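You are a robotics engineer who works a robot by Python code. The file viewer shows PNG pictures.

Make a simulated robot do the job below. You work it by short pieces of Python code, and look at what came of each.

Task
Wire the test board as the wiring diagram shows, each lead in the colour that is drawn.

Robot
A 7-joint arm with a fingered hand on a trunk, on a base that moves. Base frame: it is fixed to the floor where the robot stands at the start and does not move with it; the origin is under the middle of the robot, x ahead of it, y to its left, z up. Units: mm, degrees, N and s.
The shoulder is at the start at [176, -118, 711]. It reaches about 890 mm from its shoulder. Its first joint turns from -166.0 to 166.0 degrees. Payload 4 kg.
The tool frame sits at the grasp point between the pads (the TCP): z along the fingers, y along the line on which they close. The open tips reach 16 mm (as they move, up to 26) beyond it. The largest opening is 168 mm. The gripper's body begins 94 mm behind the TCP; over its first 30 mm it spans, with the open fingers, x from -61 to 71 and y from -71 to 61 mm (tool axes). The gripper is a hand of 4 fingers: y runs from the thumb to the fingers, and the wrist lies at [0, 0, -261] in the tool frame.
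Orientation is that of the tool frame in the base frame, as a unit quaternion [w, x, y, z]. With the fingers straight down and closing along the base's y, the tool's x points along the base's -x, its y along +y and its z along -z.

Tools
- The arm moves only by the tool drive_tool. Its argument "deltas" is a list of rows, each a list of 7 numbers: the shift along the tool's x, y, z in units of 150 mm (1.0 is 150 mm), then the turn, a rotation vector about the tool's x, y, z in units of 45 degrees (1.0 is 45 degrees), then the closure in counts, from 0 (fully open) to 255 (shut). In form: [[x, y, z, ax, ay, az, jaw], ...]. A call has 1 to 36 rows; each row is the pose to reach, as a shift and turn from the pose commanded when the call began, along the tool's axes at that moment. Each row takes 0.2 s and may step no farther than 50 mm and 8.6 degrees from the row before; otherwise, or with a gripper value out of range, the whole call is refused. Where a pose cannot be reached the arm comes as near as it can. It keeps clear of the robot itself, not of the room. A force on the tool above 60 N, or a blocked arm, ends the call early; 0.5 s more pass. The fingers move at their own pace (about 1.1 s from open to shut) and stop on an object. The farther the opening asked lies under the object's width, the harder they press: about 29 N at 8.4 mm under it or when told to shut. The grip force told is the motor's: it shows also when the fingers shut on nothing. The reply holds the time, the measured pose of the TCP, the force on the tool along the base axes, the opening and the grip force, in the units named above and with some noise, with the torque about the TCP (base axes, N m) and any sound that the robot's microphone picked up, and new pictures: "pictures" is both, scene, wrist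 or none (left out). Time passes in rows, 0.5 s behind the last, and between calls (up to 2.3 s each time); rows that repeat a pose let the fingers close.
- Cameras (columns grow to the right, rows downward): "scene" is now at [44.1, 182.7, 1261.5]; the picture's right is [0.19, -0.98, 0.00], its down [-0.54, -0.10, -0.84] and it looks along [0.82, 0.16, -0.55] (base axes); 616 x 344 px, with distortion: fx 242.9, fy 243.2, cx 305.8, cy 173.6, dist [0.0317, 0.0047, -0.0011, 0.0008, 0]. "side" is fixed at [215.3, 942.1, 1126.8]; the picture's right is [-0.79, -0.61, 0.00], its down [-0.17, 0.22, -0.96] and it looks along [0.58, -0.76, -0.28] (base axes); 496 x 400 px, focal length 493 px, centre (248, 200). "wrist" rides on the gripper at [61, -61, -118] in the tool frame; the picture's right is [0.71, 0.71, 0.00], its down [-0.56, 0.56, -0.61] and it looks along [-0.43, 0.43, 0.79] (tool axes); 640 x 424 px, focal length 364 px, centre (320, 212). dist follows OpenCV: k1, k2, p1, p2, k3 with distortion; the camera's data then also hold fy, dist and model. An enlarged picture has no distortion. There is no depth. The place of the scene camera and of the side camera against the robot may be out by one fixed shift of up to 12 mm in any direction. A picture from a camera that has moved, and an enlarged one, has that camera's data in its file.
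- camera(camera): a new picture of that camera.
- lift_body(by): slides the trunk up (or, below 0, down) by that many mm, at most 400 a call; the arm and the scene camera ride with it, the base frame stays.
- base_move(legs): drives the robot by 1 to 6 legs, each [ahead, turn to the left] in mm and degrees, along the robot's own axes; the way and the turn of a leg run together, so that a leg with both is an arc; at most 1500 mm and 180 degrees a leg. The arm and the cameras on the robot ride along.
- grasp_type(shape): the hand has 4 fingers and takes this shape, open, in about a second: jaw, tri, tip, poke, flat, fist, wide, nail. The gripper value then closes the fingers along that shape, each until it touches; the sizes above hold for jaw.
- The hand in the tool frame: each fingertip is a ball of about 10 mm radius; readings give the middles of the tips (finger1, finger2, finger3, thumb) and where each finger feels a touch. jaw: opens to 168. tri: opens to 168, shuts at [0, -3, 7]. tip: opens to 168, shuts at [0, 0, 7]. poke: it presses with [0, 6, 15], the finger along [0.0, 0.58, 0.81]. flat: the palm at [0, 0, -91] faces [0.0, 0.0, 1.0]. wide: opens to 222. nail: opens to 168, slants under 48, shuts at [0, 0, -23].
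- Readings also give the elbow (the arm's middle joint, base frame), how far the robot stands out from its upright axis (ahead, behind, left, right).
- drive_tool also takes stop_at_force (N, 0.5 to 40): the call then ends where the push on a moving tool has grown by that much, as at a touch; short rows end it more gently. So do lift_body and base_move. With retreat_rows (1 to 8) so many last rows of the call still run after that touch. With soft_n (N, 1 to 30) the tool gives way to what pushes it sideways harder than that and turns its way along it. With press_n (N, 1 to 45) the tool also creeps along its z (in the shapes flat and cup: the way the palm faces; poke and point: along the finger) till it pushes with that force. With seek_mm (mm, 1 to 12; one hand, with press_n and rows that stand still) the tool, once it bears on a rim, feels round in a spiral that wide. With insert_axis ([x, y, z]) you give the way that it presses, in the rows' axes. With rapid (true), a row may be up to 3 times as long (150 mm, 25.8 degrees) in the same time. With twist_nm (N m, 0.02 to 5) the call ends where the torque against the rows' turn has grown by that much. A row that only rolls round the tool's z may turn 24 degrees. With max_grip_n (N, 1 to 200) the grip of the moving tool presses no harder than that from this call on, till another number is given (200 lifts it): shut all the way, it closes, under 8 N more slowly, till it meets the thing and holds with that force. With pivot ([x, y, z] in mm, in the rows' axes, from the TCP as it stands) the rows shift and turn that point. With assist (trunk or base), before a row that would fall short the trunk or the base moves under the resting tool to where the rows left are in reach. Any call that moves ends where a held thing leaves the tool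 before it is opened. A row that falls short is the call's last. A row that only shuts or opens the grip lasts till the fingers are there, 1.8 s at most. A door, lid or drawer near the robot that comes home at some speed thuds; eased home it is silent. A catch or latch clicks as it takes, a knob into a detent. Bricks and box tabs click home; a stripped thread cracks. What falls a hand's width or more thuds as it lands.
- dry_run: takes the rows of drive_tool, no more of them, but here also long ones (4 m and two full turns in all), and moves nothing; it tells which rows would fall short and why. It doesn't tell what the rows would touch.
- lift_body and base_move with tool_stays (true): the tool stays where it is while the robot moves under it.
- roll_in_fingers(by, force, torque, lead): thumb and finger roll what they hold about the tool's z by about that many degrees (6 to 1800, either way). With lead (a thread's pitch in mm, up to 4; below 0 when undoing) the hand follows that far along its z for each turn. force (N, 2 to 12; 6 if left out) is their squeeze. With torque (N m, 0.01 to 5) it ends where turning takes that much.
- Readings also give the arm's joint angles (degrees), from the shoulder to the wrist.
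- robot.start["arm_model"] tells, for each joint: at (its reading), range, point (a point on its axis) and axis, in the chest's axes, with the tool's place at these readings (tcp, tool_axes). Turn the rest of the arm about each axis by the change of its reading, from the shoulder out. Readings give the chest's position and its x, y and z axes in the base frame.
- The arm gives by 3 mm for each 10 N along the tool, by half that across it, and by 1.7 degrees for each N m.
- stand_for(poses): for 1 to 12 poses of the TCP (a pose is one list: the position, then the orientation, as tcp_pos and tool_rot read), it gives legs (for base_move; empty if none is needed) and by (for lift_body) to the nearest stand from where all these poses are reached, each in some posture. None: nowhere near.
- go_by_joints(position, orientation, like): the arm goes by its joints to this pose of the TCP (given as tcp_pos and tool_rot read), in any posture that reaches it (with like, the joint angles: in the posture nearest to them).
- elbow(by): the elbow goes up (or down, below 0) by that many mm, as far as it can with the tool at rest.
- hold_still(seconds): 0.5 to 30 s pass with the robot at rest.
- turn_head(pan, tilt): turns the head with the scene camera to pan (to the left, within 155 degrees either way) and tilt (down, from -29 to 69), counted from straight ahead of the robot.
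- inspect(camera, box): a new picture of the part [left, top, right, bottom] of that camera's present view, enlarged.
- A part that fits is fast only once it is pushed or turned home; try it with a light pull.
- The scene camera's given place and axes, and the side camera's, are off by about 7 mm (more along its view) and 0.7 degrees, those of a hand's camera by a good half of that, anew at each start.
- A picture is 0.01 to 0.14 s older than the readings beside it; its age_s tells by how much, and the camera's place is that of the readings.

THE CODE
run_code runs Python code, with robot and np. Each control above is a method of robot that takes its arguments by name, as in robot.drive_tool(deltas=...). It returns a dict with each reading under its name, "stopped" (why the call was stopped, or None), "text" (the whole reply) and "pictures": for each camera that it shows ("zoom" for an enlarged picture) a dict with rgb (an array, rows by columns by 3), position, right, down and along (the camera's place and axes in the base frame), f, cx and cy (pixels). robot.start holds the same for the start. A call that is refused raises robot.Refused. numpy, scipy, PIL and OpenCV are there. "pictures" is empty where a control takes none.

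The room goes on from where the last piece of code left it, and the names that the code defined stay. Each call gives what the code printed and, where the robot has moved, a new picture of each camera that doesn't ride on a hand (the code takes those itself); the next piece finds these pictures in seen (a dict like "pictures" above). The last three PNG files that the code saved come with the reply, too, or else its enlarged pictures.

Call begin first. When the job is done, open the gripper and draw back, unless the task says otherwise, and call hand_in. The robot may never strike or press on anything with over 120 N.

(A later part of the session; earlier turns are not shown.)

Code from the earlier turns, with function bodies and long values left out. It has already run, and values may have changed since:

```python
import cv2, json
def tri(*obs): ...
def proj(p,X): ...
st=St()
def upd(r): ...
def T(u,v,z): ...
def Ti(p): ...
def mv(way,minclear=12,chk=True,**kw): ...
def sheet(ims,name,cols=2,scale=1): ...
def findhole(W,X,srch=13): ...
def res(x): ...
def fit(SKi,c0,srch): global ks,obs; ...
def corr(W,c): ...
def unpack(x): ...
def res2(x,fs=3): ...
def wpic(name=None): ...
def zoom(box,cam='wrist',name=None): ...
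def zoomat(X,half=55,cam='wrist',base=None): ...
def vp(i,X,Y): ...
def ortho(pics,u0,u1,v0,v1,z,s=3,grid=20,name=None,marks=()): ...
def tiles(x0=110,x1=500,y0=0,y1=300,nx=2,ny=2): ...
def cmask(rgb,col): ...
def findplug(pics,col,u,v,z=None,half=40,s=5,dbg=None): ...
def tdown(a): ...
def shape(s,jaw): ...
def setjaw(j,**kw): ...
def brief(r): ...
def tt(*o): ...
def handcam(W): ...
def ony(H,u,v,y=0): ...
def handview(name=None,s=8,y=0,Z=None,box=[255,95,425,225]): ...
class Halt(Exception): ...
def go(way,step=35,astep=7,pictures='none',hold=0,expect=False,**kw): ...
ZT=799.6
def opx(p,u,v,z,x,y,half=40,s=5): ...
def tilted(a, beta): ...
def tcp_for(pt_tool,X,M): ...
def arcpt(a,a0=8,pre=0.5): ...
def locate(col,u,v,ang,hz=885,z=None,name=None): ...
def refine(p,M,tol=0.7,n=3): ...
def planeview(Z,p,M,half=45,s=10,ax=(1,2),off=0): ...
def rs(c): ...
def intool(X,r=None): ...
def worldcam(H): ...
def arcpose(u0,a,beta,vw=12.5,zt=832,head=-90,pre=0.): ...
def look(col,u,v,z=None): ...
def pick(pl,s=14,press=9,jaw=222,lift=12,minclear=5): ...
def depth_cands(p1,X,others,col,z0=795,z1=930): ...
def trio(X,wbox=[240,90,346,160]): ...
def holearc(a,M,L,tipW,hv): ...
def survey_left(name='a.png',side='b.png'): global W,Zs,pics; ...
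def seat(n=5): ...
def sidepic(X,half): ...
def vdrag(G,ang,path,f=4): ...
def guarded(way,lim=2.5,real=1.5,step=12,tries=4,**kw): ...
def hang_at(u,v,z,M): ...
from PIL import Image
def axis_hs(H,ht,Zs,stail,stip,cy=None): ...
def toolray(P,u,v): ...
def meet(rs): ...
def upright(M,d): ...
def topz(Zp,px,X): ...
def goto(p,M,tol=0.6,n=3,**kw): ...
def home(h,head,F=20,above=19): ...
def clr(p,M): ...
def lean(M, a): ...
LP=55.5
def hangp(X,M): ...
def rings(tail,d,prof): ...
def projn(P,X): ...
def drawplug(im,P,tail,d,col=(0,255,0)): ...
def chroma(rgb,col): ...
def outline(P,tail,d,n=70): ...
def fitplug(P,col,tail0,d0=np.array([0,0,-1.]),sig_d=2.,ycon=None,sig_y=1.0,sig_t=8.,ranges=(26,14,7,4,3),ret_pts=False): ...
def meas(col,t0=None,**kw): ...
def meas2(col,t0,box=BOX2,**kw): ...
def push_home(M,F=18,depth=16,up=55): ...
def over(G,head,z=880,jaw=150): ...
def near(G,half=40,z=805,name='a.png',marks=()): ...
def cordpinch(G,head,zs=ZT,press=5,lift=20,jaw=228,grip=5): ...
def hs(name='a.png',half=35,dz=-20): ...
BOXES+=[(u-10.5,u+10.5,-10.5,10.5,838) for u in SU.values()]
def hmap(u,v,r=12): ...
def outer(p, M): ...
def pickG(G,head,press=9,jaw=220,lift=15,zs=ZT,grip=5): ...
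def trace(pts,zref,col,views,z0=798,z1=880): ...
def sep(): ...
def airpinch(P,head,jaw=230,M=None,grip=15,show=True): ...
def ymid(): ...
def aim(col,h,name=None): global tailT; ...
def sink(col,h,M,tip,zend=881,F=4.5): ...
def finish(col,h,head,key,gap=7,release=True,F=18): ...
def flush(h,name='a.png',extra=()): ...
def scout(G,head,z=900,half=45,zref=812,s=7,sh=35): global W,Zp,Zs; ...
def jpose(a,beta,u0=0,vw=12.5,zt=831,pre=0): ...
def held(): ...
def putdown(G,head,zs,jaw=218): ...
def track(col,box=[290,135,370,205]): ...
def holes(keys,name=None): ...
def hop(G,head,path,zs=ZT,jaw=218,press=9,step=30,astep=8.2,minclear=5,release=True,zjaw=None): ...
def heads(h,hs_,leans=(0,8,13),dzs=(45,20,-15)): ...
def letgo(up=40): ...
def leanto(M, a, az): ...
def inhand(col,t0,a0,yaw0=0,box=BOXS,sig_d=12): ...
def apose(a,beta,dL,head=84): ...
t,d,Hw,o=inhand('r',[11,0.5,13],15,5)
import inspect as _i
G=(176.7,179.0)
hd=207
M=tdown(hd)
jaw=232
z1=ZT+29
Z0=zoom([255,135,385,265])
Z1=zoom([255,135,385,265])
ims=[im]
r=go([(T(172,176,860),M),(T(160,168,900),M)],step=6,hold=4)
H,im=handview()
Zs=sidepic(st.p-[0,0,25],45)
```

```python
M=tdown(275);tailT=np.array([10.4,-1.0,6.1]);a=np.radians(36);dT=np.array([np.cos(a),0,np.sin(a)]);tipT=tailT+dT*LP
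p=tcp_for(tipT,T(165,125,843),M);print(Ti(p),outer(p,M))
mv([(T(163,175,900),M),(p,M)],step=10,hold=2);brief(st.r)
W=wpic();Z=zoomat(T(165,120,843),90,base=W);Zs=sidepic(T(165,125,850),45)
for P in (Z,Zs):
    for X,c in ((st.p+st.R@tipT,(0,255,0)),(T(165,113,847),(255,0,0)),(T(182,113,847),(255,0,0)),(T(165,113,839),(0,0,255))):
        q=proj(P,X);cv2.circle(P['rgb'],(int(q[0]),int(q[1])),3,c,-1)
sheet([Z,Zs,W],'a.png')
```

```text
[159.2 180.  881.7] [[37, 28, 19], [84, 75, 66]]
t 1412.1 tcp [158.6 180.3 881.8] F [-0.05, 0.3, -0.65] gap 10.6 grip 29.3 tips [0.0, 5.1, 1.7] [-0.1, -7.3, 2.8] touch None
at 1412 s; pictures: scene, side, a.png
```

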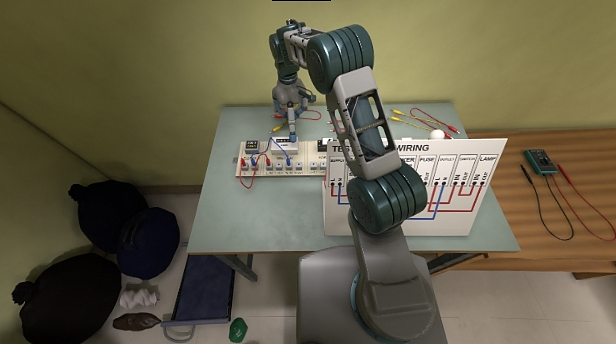

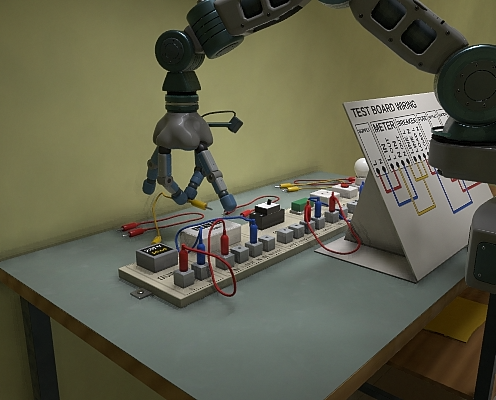

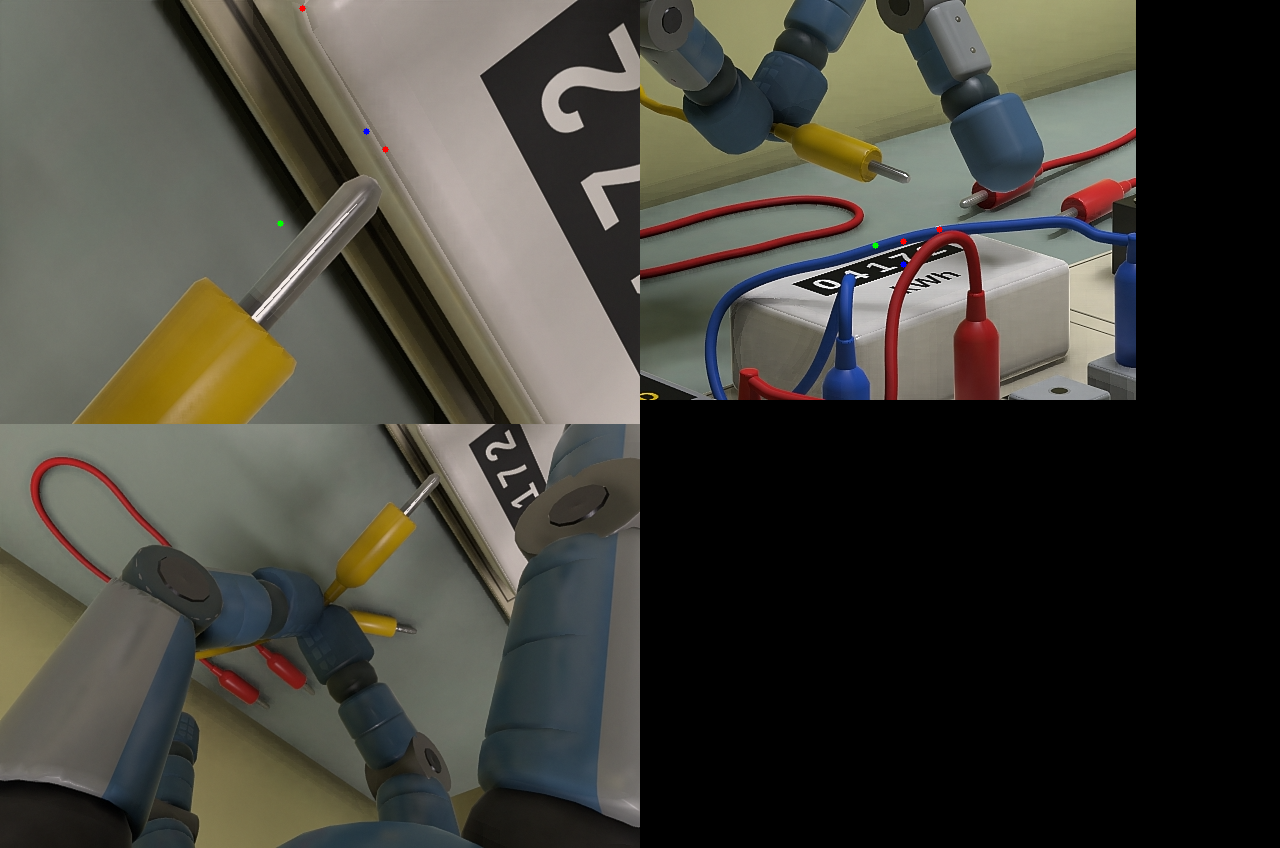

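```python
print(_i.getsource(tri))
Hw=worldcam(handcam(Z));X=tri([(Hw,374,180),(Zs,268,180)]);print(X)
```

```text
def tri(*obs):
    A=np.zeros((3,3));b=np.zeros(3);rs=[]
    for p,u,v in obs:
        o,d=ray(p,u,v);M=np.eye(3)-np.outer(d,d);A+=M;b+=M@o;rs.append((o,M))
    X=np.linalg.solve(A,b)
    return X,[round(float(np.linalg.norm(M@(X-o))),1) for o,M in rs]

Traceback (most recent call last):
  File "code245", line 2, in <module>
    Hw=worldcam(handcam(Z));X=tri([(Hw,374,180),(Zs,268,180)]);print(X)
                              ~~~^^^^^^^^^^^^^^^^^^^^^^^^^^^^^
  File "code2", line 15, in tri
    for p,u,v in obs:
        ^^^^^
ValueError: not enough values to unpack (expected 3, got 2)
at 1412 s; pictures: none, as the robot has not moved
```

```python
X,e=tri((Hw,374,180),(Zs,268,180));print(Ti(X),e,intool(X))
Xt=tri((worldcam(handcam(W)),327,176),(Zs,132,129));print(intool(Xt[0]),Xt[1])
```

```text
[170.  115.5 866.6] [0.0, 0.0] [65.6 -5.8 14.9]
[ 9.2 -0.9  6.6] [0.2, 0.2]
at 1412 s; pictures: none, as the robot has not moved
```

```python
M=tdown(200)
mv([(T(180,185,885),tdown(240)),(T(195,186,860),M)],step=10,hold=1);brief(st.r)
Z1=sidepic(st.p-[0,0,15],50)
r=go([(T(197,187,821),M)],step=4,stop_at_force=2.5,expect=True);brief(r)
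letgo(48);brief(st.r)
scout((195,186),200,half=50,zref=806.3,s=7)
sheet([W,Z1],'b.png')
```

```text
t 1415.2 tcp [195.5 186.2 859.8] F [0.0, 0.2, -0.3] gap 10.6 grip 28.9 tips [0.0, 5.1, 1.7] [0.4, -8.2, 3.4] touch None 
t 1417.5 tcp [196.5 186.4 820.1] F [-0.8, -0.3, -0.2] gap 10.6 grip 29.1 tips [0.0, 5.1, 1.7] [0.4, -8.2, 3.4] touch None 
t 1420.2 tcp [194.4 186.2 869.5] F [0.3, 0.4, 0.0] gap 26.0 grip 0.0 tips [0.1, 22.9, 6.7] [-0.2, -22.6, 7.8] touch None
at 1420 s; pictures: scene, side, a.png, b.png
```

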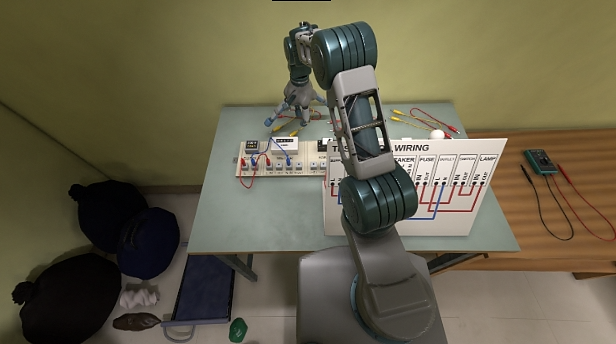

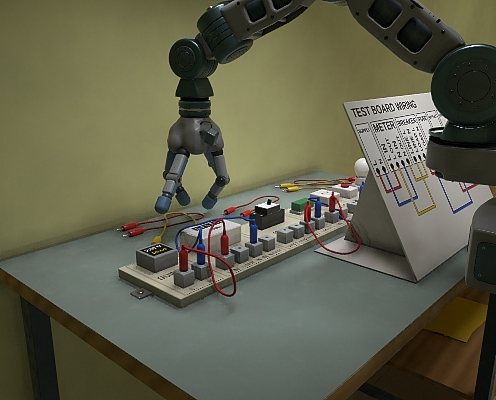

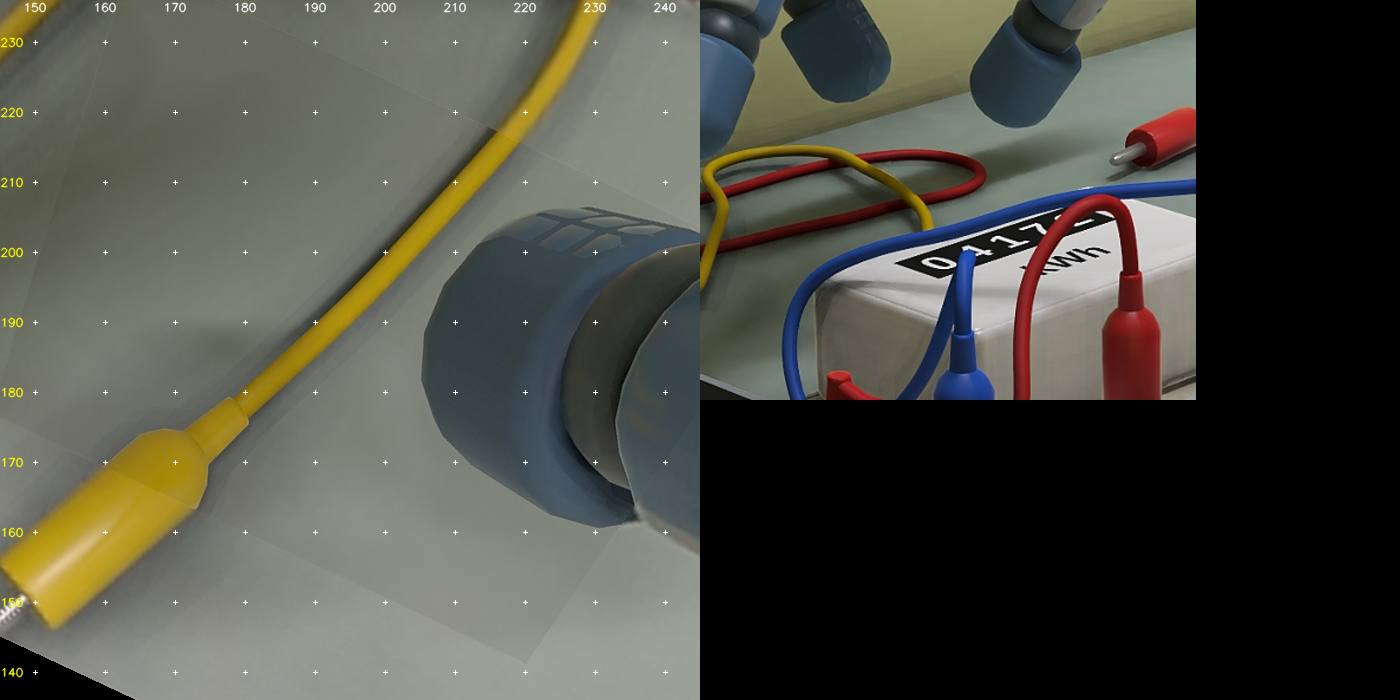

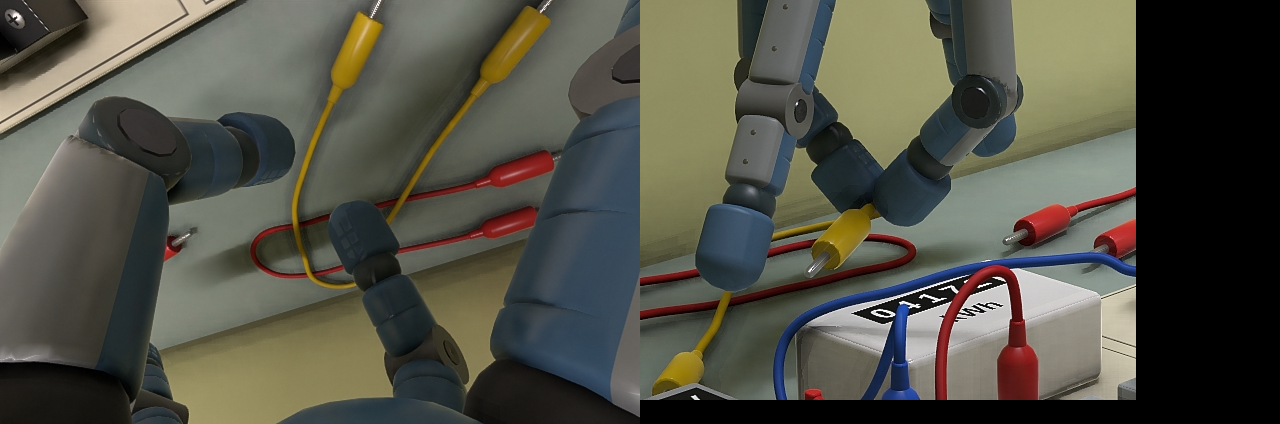

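```python
def hardpinch(G,head,zs=ZT,press=5,lift=25,jaw=232,M=None):
    M=tdown(head) if M is None else M;z1=zs+29;o=outer(T(*G,zs+18),M);print('outer',o);assert min(o[0][0],o[1][0])>=3
    mv([(T(*G,max(z1+20,min(st.p[2],z1+60))),M,jaw)],hold=1,max_grip_n=200,minclear=5)
    guarded([(T(*G,z1),M,jaw)],step=6,minclear=5,max_grip_n=200);refine(T(*G,z1),M,0.9,2)
    r=go([(T(*G,zs+11),M)],step=3,stop_at_force=2.5,expect=True);brief(r)
    r=setjaw(jaw,press_n=press,n=4);Z0=zoom([255,135,385,265])
    r=setjaw(246,press_n=press,n=3);brief(r)
    r=setjaw(254,press_n=press,n=3);brief(r)
    r=go([(st.p+[0,0,lift],None)],step=6,hold=1);brief(r);print('sep',sep());return Z0
Z0=hardpinch((190.7,188.4),208)
H,im=handview();Zs=sidepic(st.p-[0,0,5],45);sheet([Z0,im,Zs,wpic()],'a.png')
```

```text
outer [[20, 11, 2], [20, 11, 2]]
t 1426.0 tcp [188.6 188.  817.9] F [-0.6, 0.1, 0.4] gap 13.5 grip 0.2 tips [-0.7, 16.4, 8.1] [-0.2, -17.2, 6.4] touch [None, [4.4, 16.4, 17.5], None, [3.5, -16.7, 18.1]] 
t 1428.3 tcp [188.4 188.8 815.3] F [-0.36, -0.2, 1.74] gap 9.8 grip 11.6 tips [-0.3, 7.3, 2.3] [0.0, -8.4, 3.9] touch None 
t 1429.5 tcp [189.1 187.5 814.8] F [-1.14, -0.4, 4.46] gap 9.3 grip 29.0 tips [0.3, 6.3, 3.2] [0.1, -6.6, 3.5] touch [[99.0, 0.0, 14.0], None, None, None] 
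t 1430.8 tcp [189.3 188.1 835.2] F [-0.6, 0.2, -0.4] gap 9.3 grip 29.2 tips [0.3, 6.3, 3.2] [0.1, -6.6, 3.5] touch None 
sep 12.9
at 1431 s; pictures: scene, side, a.png
```

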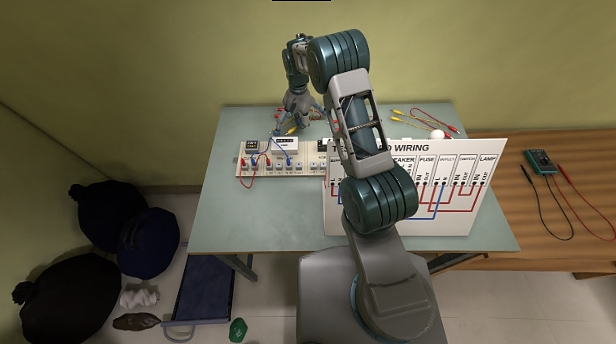

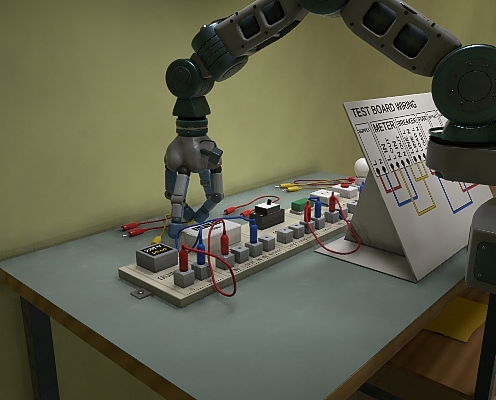

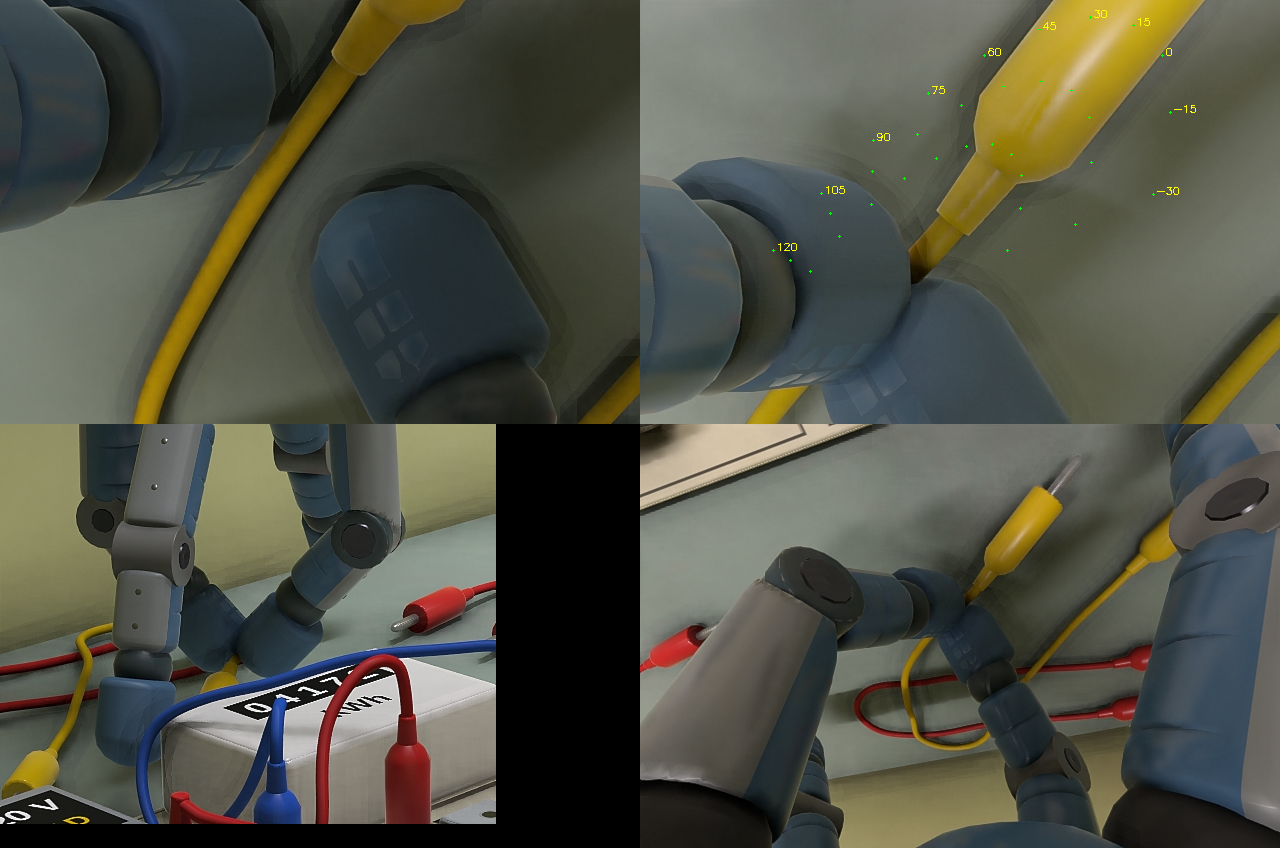

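```python
print(ony(H,315,220,ymid()))
M=tdown(208)
r=go([(T(185,186,860),M),(T(172,178,895),M)],step=6,hold=4);brief(r);print(sep())
H,im=handview();Zs=sidepic(st.p-[0,0,25],45);sheet([im,Zs],'a.png')
```

```text
[14.9 -0.1 11.2]
t 1434.2 tcp [171.4 178.6 894.5] F [-0.08, 0.36, -0.09] gap 9.3 grip 28.6 tips [0.3, 6.3, 3.2] [0.1, -6.6, 3.5] touch None 
12.9
at 1434 s; pictures: scene, side, a.png
```

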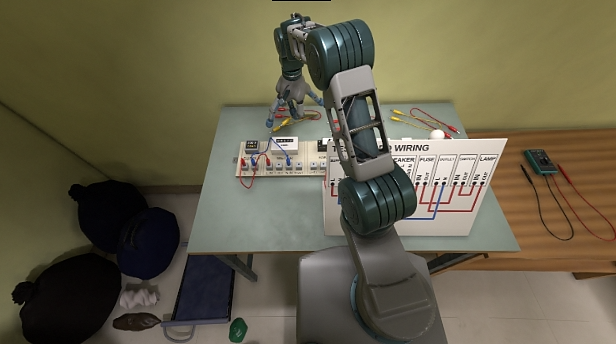

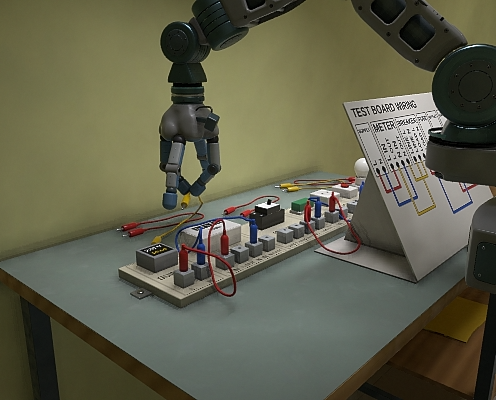

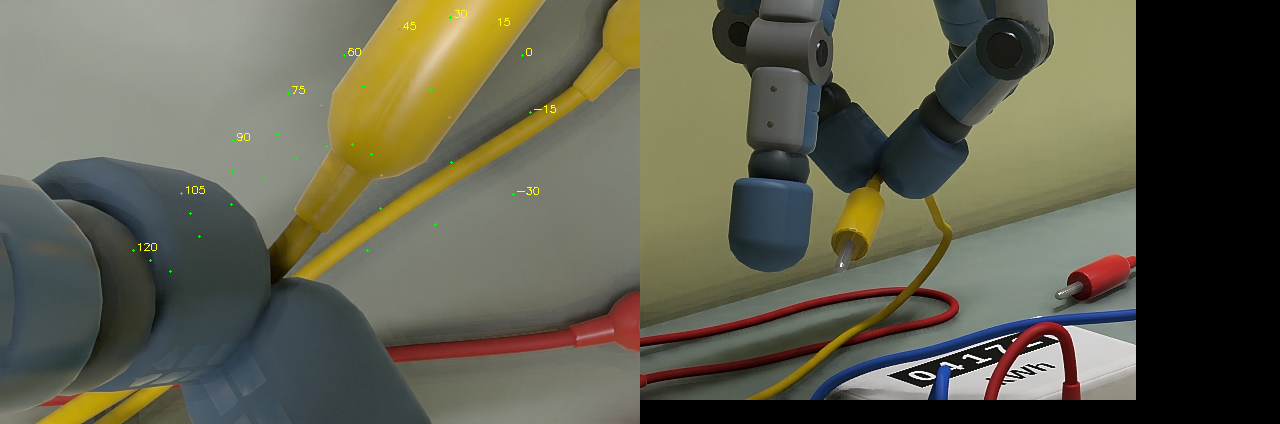

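```python
W=wpic();Zt=zoom([300,20,480,190]);Ht=worldcam(handcam(Zt));Zs=sidepic(st.p+st.R@np.array([40,0,20]),28)
sheet([Zt,Zs],'a.png')
```

```text
at 1434 s; pictures: a.png
```

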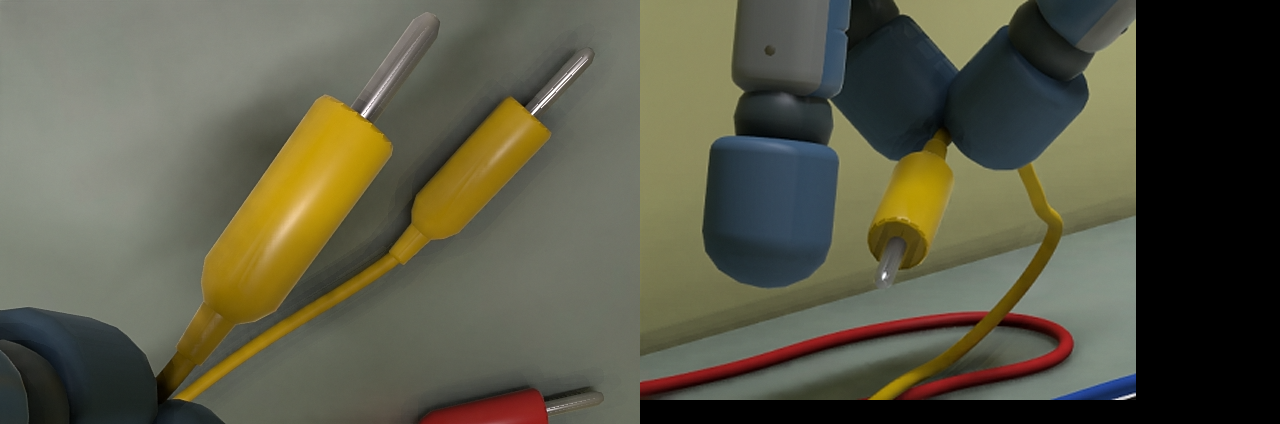

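```python
Xa,e=tri((Ht,431,15),(Zs,883-640,285));Xb,e2=tri((Ht,191,355),(Zs,938-640,142));a_,b_=intool(Xa),intool(Xb);print(a_,e,b_,e2,np.linalg.norm(a_-b_),np.degrees(np.arctan2((a_-b_)[2],np.hypot(*(a_-b_)[:2]))))
```

```text
[ 69.  -12.2  19.8] [1.0, 1.0] [17.3 -4.7  4. ] [1.2, 1.2] 54.54053543126998 16.88876971647255
at 1434 s; pictures: none, as the robot has not moved
```

```python
r=go([(T(175,180,880),M)],step=6,hold=1)
ims=[]
for g in (20,13):
    r=setjaw(255,max_grip_n=g,n=3);brief(r);print(sep(),r['fingertips']);H,im=handview();ims.append(im);ims.append(sidepic(st.p-[0,0,25],45))
sheet(ims,'a.png')
```

```text
t 1436.2 tcp [176.1 179.2 882. ] F [-0.02, 0.18, 0.19] gap 8.7 grip 20.5 tips [0.3, 6.3, 3.2] [0.1, -6.6, 3.5] touch None 
12.9 [[97.1, 0.3, 5.0], [0.3, 6.3, 3.2], [-108.6, -0.3, -0.1], [0.1, -6.6, 3.5]]
t 1437.1 tcp [176.1 179.2 882. ] F [0.01, 0.19, -0.07] gap 8.2 grip 13.9 tips [0.3, 6.3, 3.2] [-0.6, -8.3, 3.4] touch None 
14.6 [[97.1, 0.3, 5.0], [0.3, 6.3, 3.2], [-108.6, -0.3, -0.1], [-0.6, -8.3, 3.4]]
at 1437 s; pictures: scene, side, a.png
```

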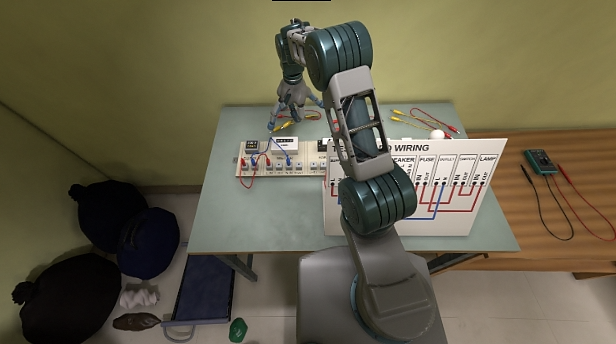

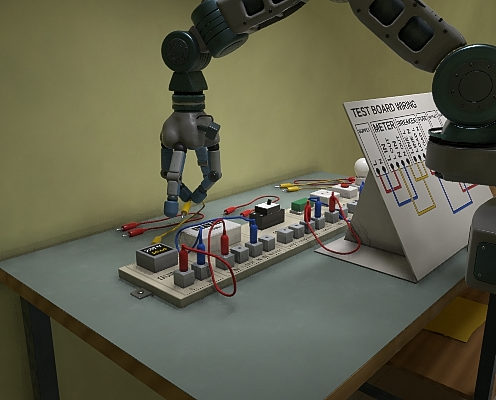

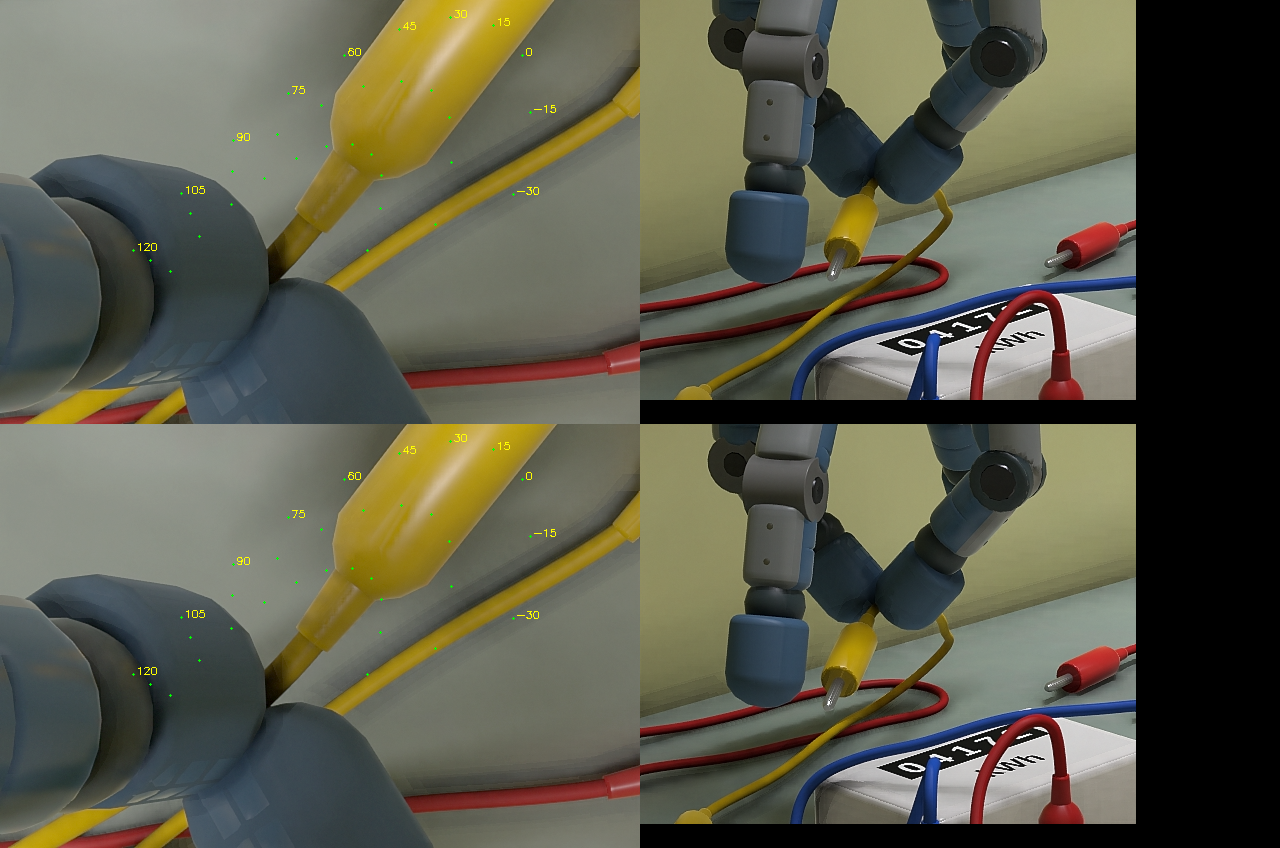

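```python
ims=[]
for g in (8,5):
    r=setjaw(255,max_grip_n=g,n=3);brief(r);print(sep());H,im=handview();ims.append(im);ims.append(sidepic(st.p-[0,0,25],45))
sheet(ims,'a.png')
```

```text
t 1437.9 tcp [176.1 179.2 882. ] F [-0.1, -0.11, -0.34] gap 7.1 grip 8.2 tips [-0.3, 6.4, 3.8] [-0.6, -8.3, 3.4] touch None 
14.7
t 1439.0 tcp [176.1 179.2 882. ] F [-0.08, -0.01, 0.1] gap 6.6 grip 5.5 tips [-0.5, 8.2, 4.3] [-0.4, -8.6, 4.6] touch None 
16.8
at 1440 s; pictures: scene, side, a.png
```

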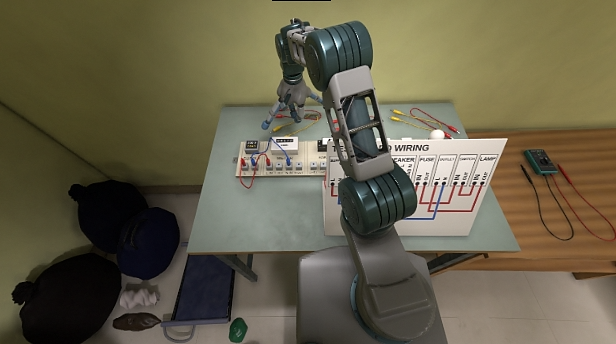

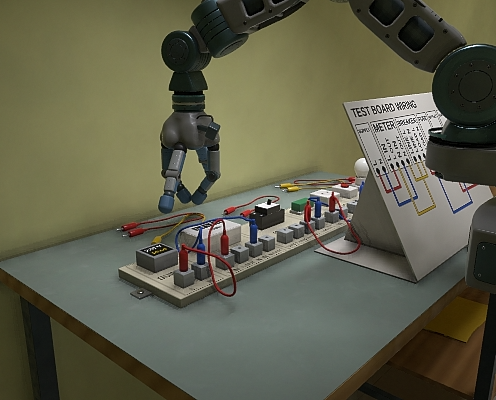

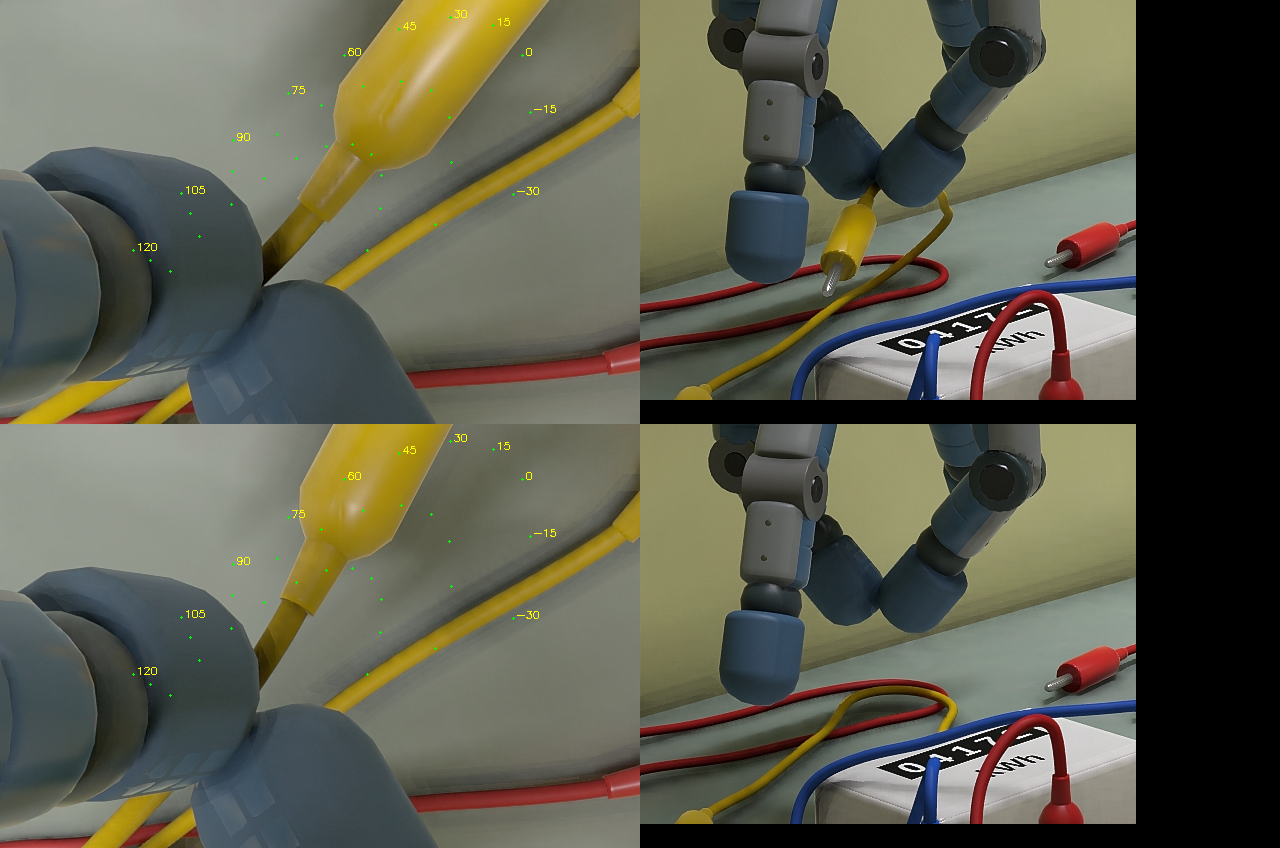

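```python
setjaw(215,max_grip_n=200,n=3);mv([(T(185,185,880),M)],hold=1)
scout((175,185),200,half=70,zref=806.3,s=5)
Image.fromarray(W['rgb']).save('b.png')
```

```text
at 1442 s; pictures: scene, side, a.png, b.png
```

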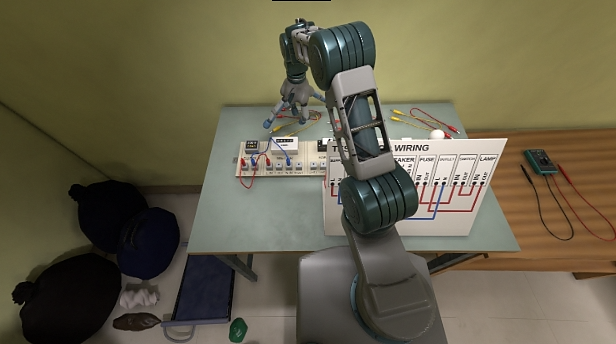

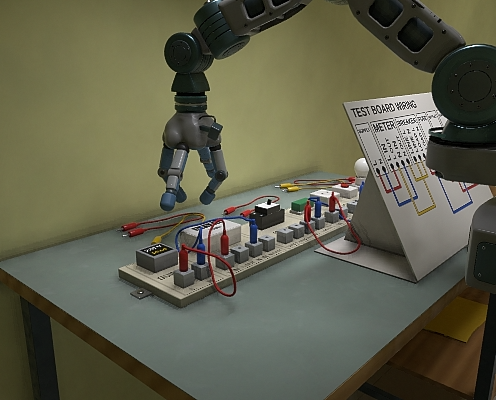

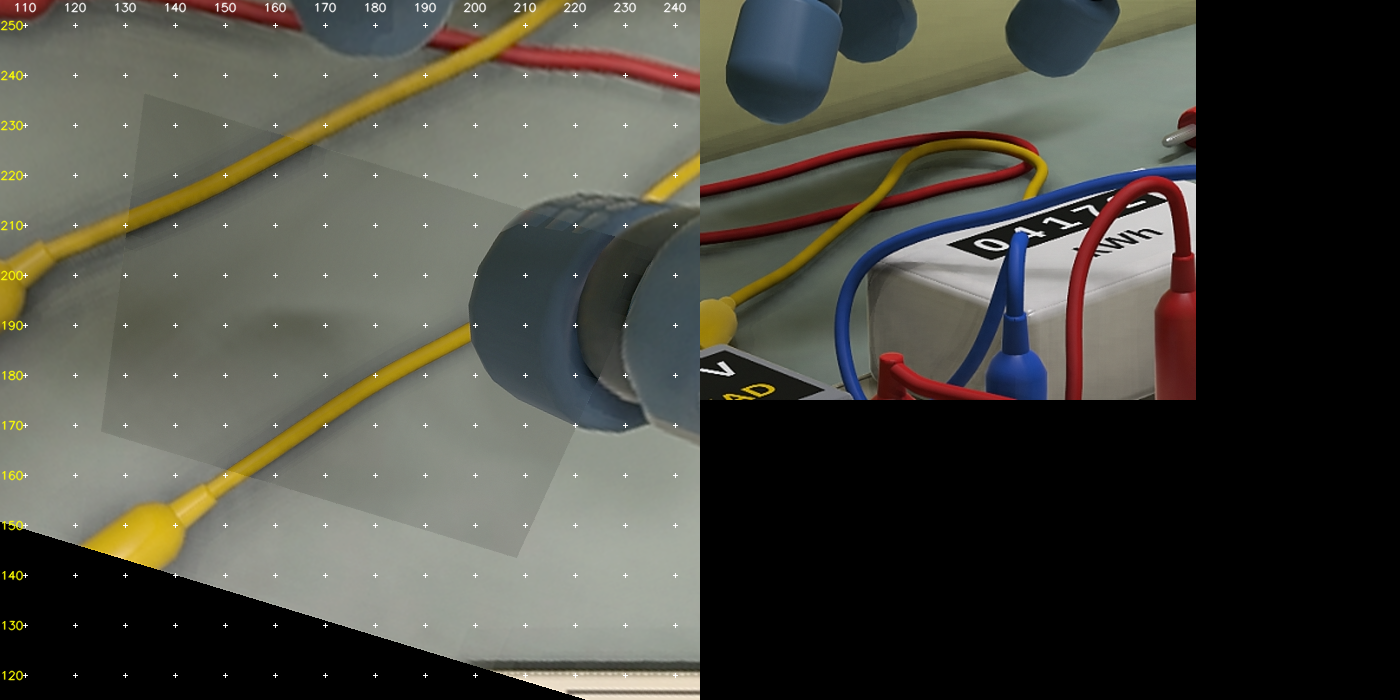

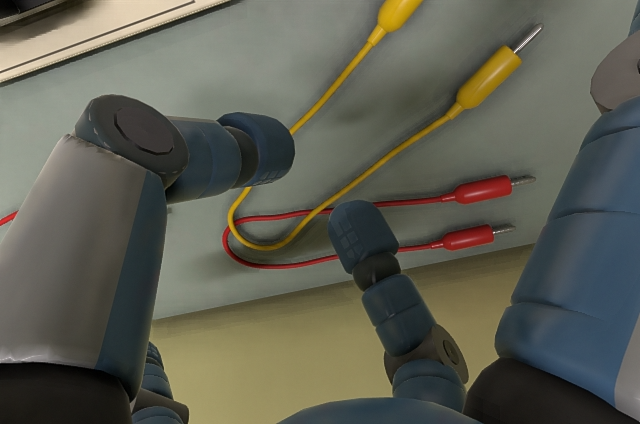

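```python
print(BOXES)
G=(157,163);hd=197;M=tdown(hd)
mv([(T(*G,868),M,225)],hold=2);refine(T(*G,868),M,1,2);brief(st.r)
scout((145,157),hd,half=50,zref=806.3,s=7)
```

```text
[(-30.5, 708, -30.5, 118, 812), (-7, 41, 60, 107, 843), (87, 182, 55, 113, 847), (252, 322, 68, 102, 872), (381, 433, 73, 97, 840), (466, 514, 61, 109, 843), (557, 590, 60, 110, 850), (636, 688, 59, 111, 905), (-53, -30, 30, 56, 807), (262, 705, -240, -45, 802.5), (-10.5, 10.5, -10.5, 10.5, 838), (23.700000000000003, 44.7, -10.5, 10.5, 838), (74.0, 95.0, -10.5, 10.5, 838), (108.3, 129.3, -10.5, 10.5, 838), (142.5, 163.5, -10.5, 10.5, 838), (176.7, 197.7, -10.5, 10.5, 838), (227.1, 248.1, -10.5, 10.5, 838), (261.3, 282.3, -10.5, 10.5, 838), (295.5, 316.5, -10.5, 10.5, 838), (329.7, 350.7, -10.5, 10.5, 838), (380.1, 401.1, -10.5, 10.5, 838), (414.3, 435.3, -10.5, 10.5, 838), (464.7, 485.7, -10.5, 10.5, 838), (498.9, 519.9, -10.5, 10.5, 838), (549.3, 570.3, -10.5, 10.5, 838), (583.5, 604.5, -10.5, 10.5, 838), (633.9, 654.9, -10.5, 10.5, 838), (668.1, 689.1, -10.5, 10.5, 838)]
t 1444.0 tcp [156.9 162.5 868.7] F [0.4, -0.3, -0.5] gap 19.7 grip 0.0 tips [0.3, 18.7, 5.6] [0.0, -20.5, 7.0] touch None
at 1444 s; pictures: scene, side, a.png
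```

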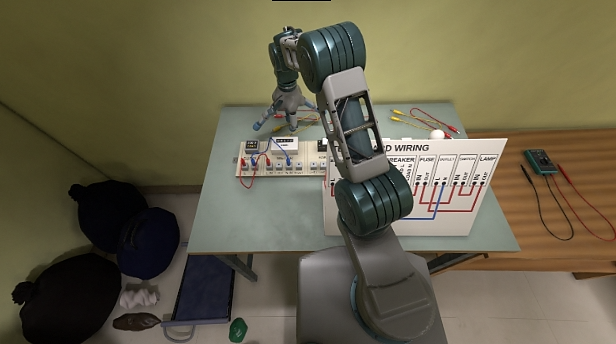

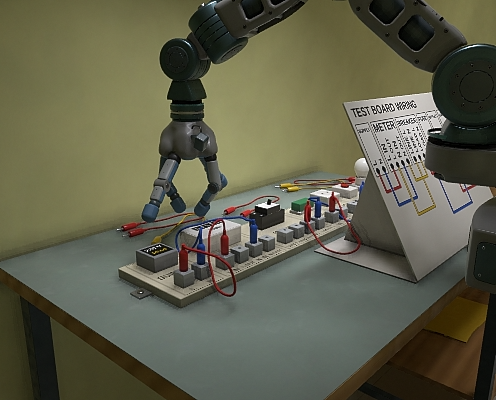

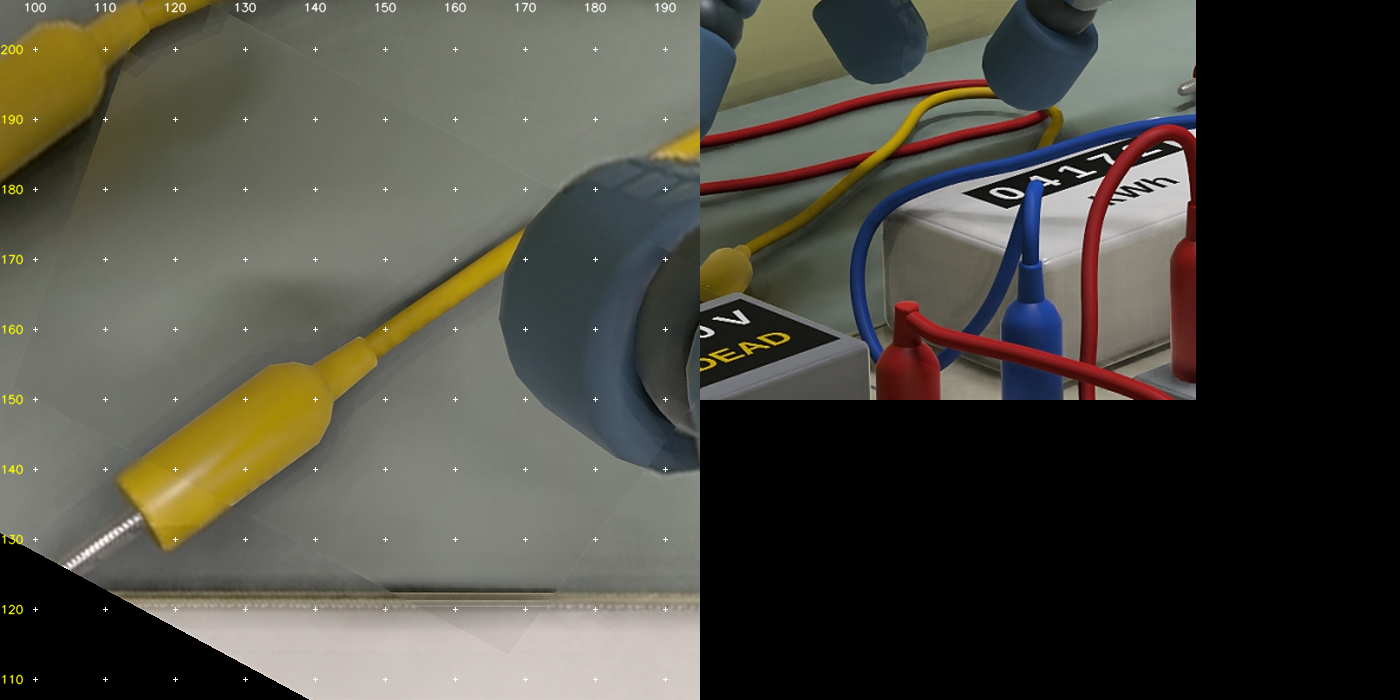

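```python
Zs=sidepic(st.p+[0,0,30],75)
for y,z in ((19,6),(30,-8),(42,-22),(50,-35),(55,-48),(55,-65)):
    for s in (1,-1):
        q=proj(Zs,st.p+st.R@np.array([0,s*y,z]));cv2.circle(Zs['rgb'],(int(q[0]),int(q[1])),3,(0,255,0),-1)
Image.fromarray(Zs['rgb']).save('a.png')
```

```text
at 1444 s; pictures: a.png
```

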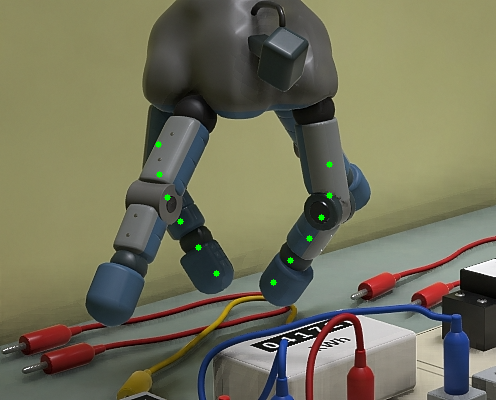

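```python
Z0=hardpinch((165.7,169.8),200)
H,im=handview();Zs=sidepic(st.p-[0,0,5],45);sheet([Z0,im,Zs,wpic()],'a.png')
```

```text
outer [[12, 11, 2], [20, 11, 2]]
t 1449.6 tcp [167.  170.7 818.5] F [0.8, -0.4, 2.3] gap 15.3 grip 0.0 tips [0.4, 17.4, 6.0] [1.3, -17.1, 7.5] touch [None, None, None, [1.8, -18.0, 17.8]] 
t 1452.5 tcp [166.8 170.  813.9] F [1.6, 0.1, 1.1] gap 11.6 grip 20.0 tips [0.4, 5.3, 1.1] [0.5, -8.1, 3.4] touch [[98.5, -0.4, 13.6], None, None, None] 
t 1453.7 tcp [166.8 170.1 813.4] F [0.19, -0.05, 4.16] gap 11.6 grip 29.1 tips [0.4, 5.3, 1.1] [-0.2, -7.0, 1.5] touch [[98.4, -0.2, 13.1], None, [-98.1, -0.5, 13.1], [4.0, -58.8, -35.4]] 
t 1454.8 tcp [166.6 170.9 821.4] F [-0.4, -0.6, 0.9] gap 3.3 grip 0.0 tips [0.0, 8.8, 6.5] [0.2, -10.0, 5.7] touch None 
Traceback (most recent call last):
  File "code257", line 1, in <module>
    Z0=hardpinch((165.7,169.8),200)
  File "code248", line 9, in hardpinch
    r=go([(st.p+[0,0,lift],None)],step=6,hold=1);brief(r);print('sep',sep());return Z0
  File "code34", line 9, in go
    if not(expect and 'as much as was asked' in r['stopped']): brief(r);raise Halt(r['stopped'])
                                                                        ^^^^^^^^^^^^^^^^^^^^^^^^
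Halt: stopped in row 4: the held thing left the tool; the commanded pose is now the measured one
at 1455 s; pictures: scene, side, 1798_zoom.png
```

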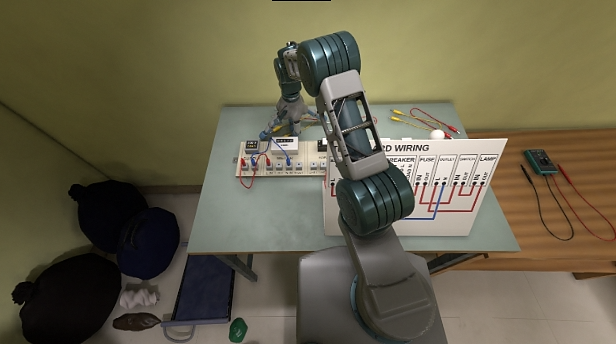

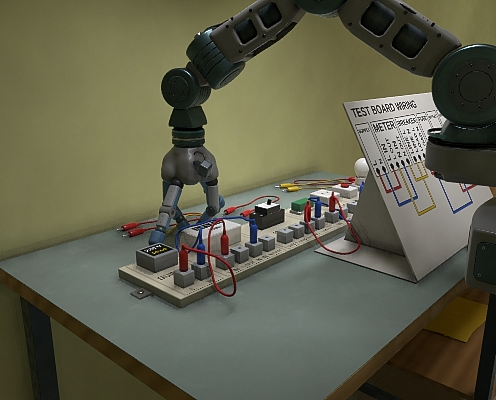

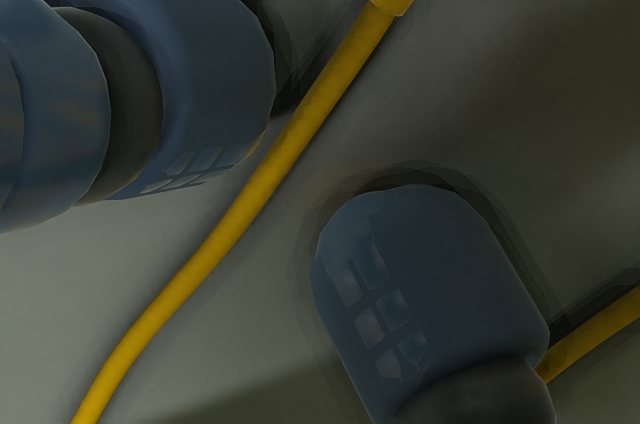

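```python
letgo(45);M=tdown(205)
mv([(T(130,205,880),M,215)],hold=2);brief(st.r)
scout((135,185),205,half=62,zref=806.3,s=6)
Image.fromarray(W['rgb']).save('b.png')
```

```text
t 1458.3 tcp [130.5 206.1 880.6] F [-0.2, 0.67, 0.28] gap 25.4 grip 0.0 tips [0.2, 21.8, 6.9] [0.3, -22.5, 7.5] touch None
at 1458 s; pictures: scene, side, a.png, b.png
```

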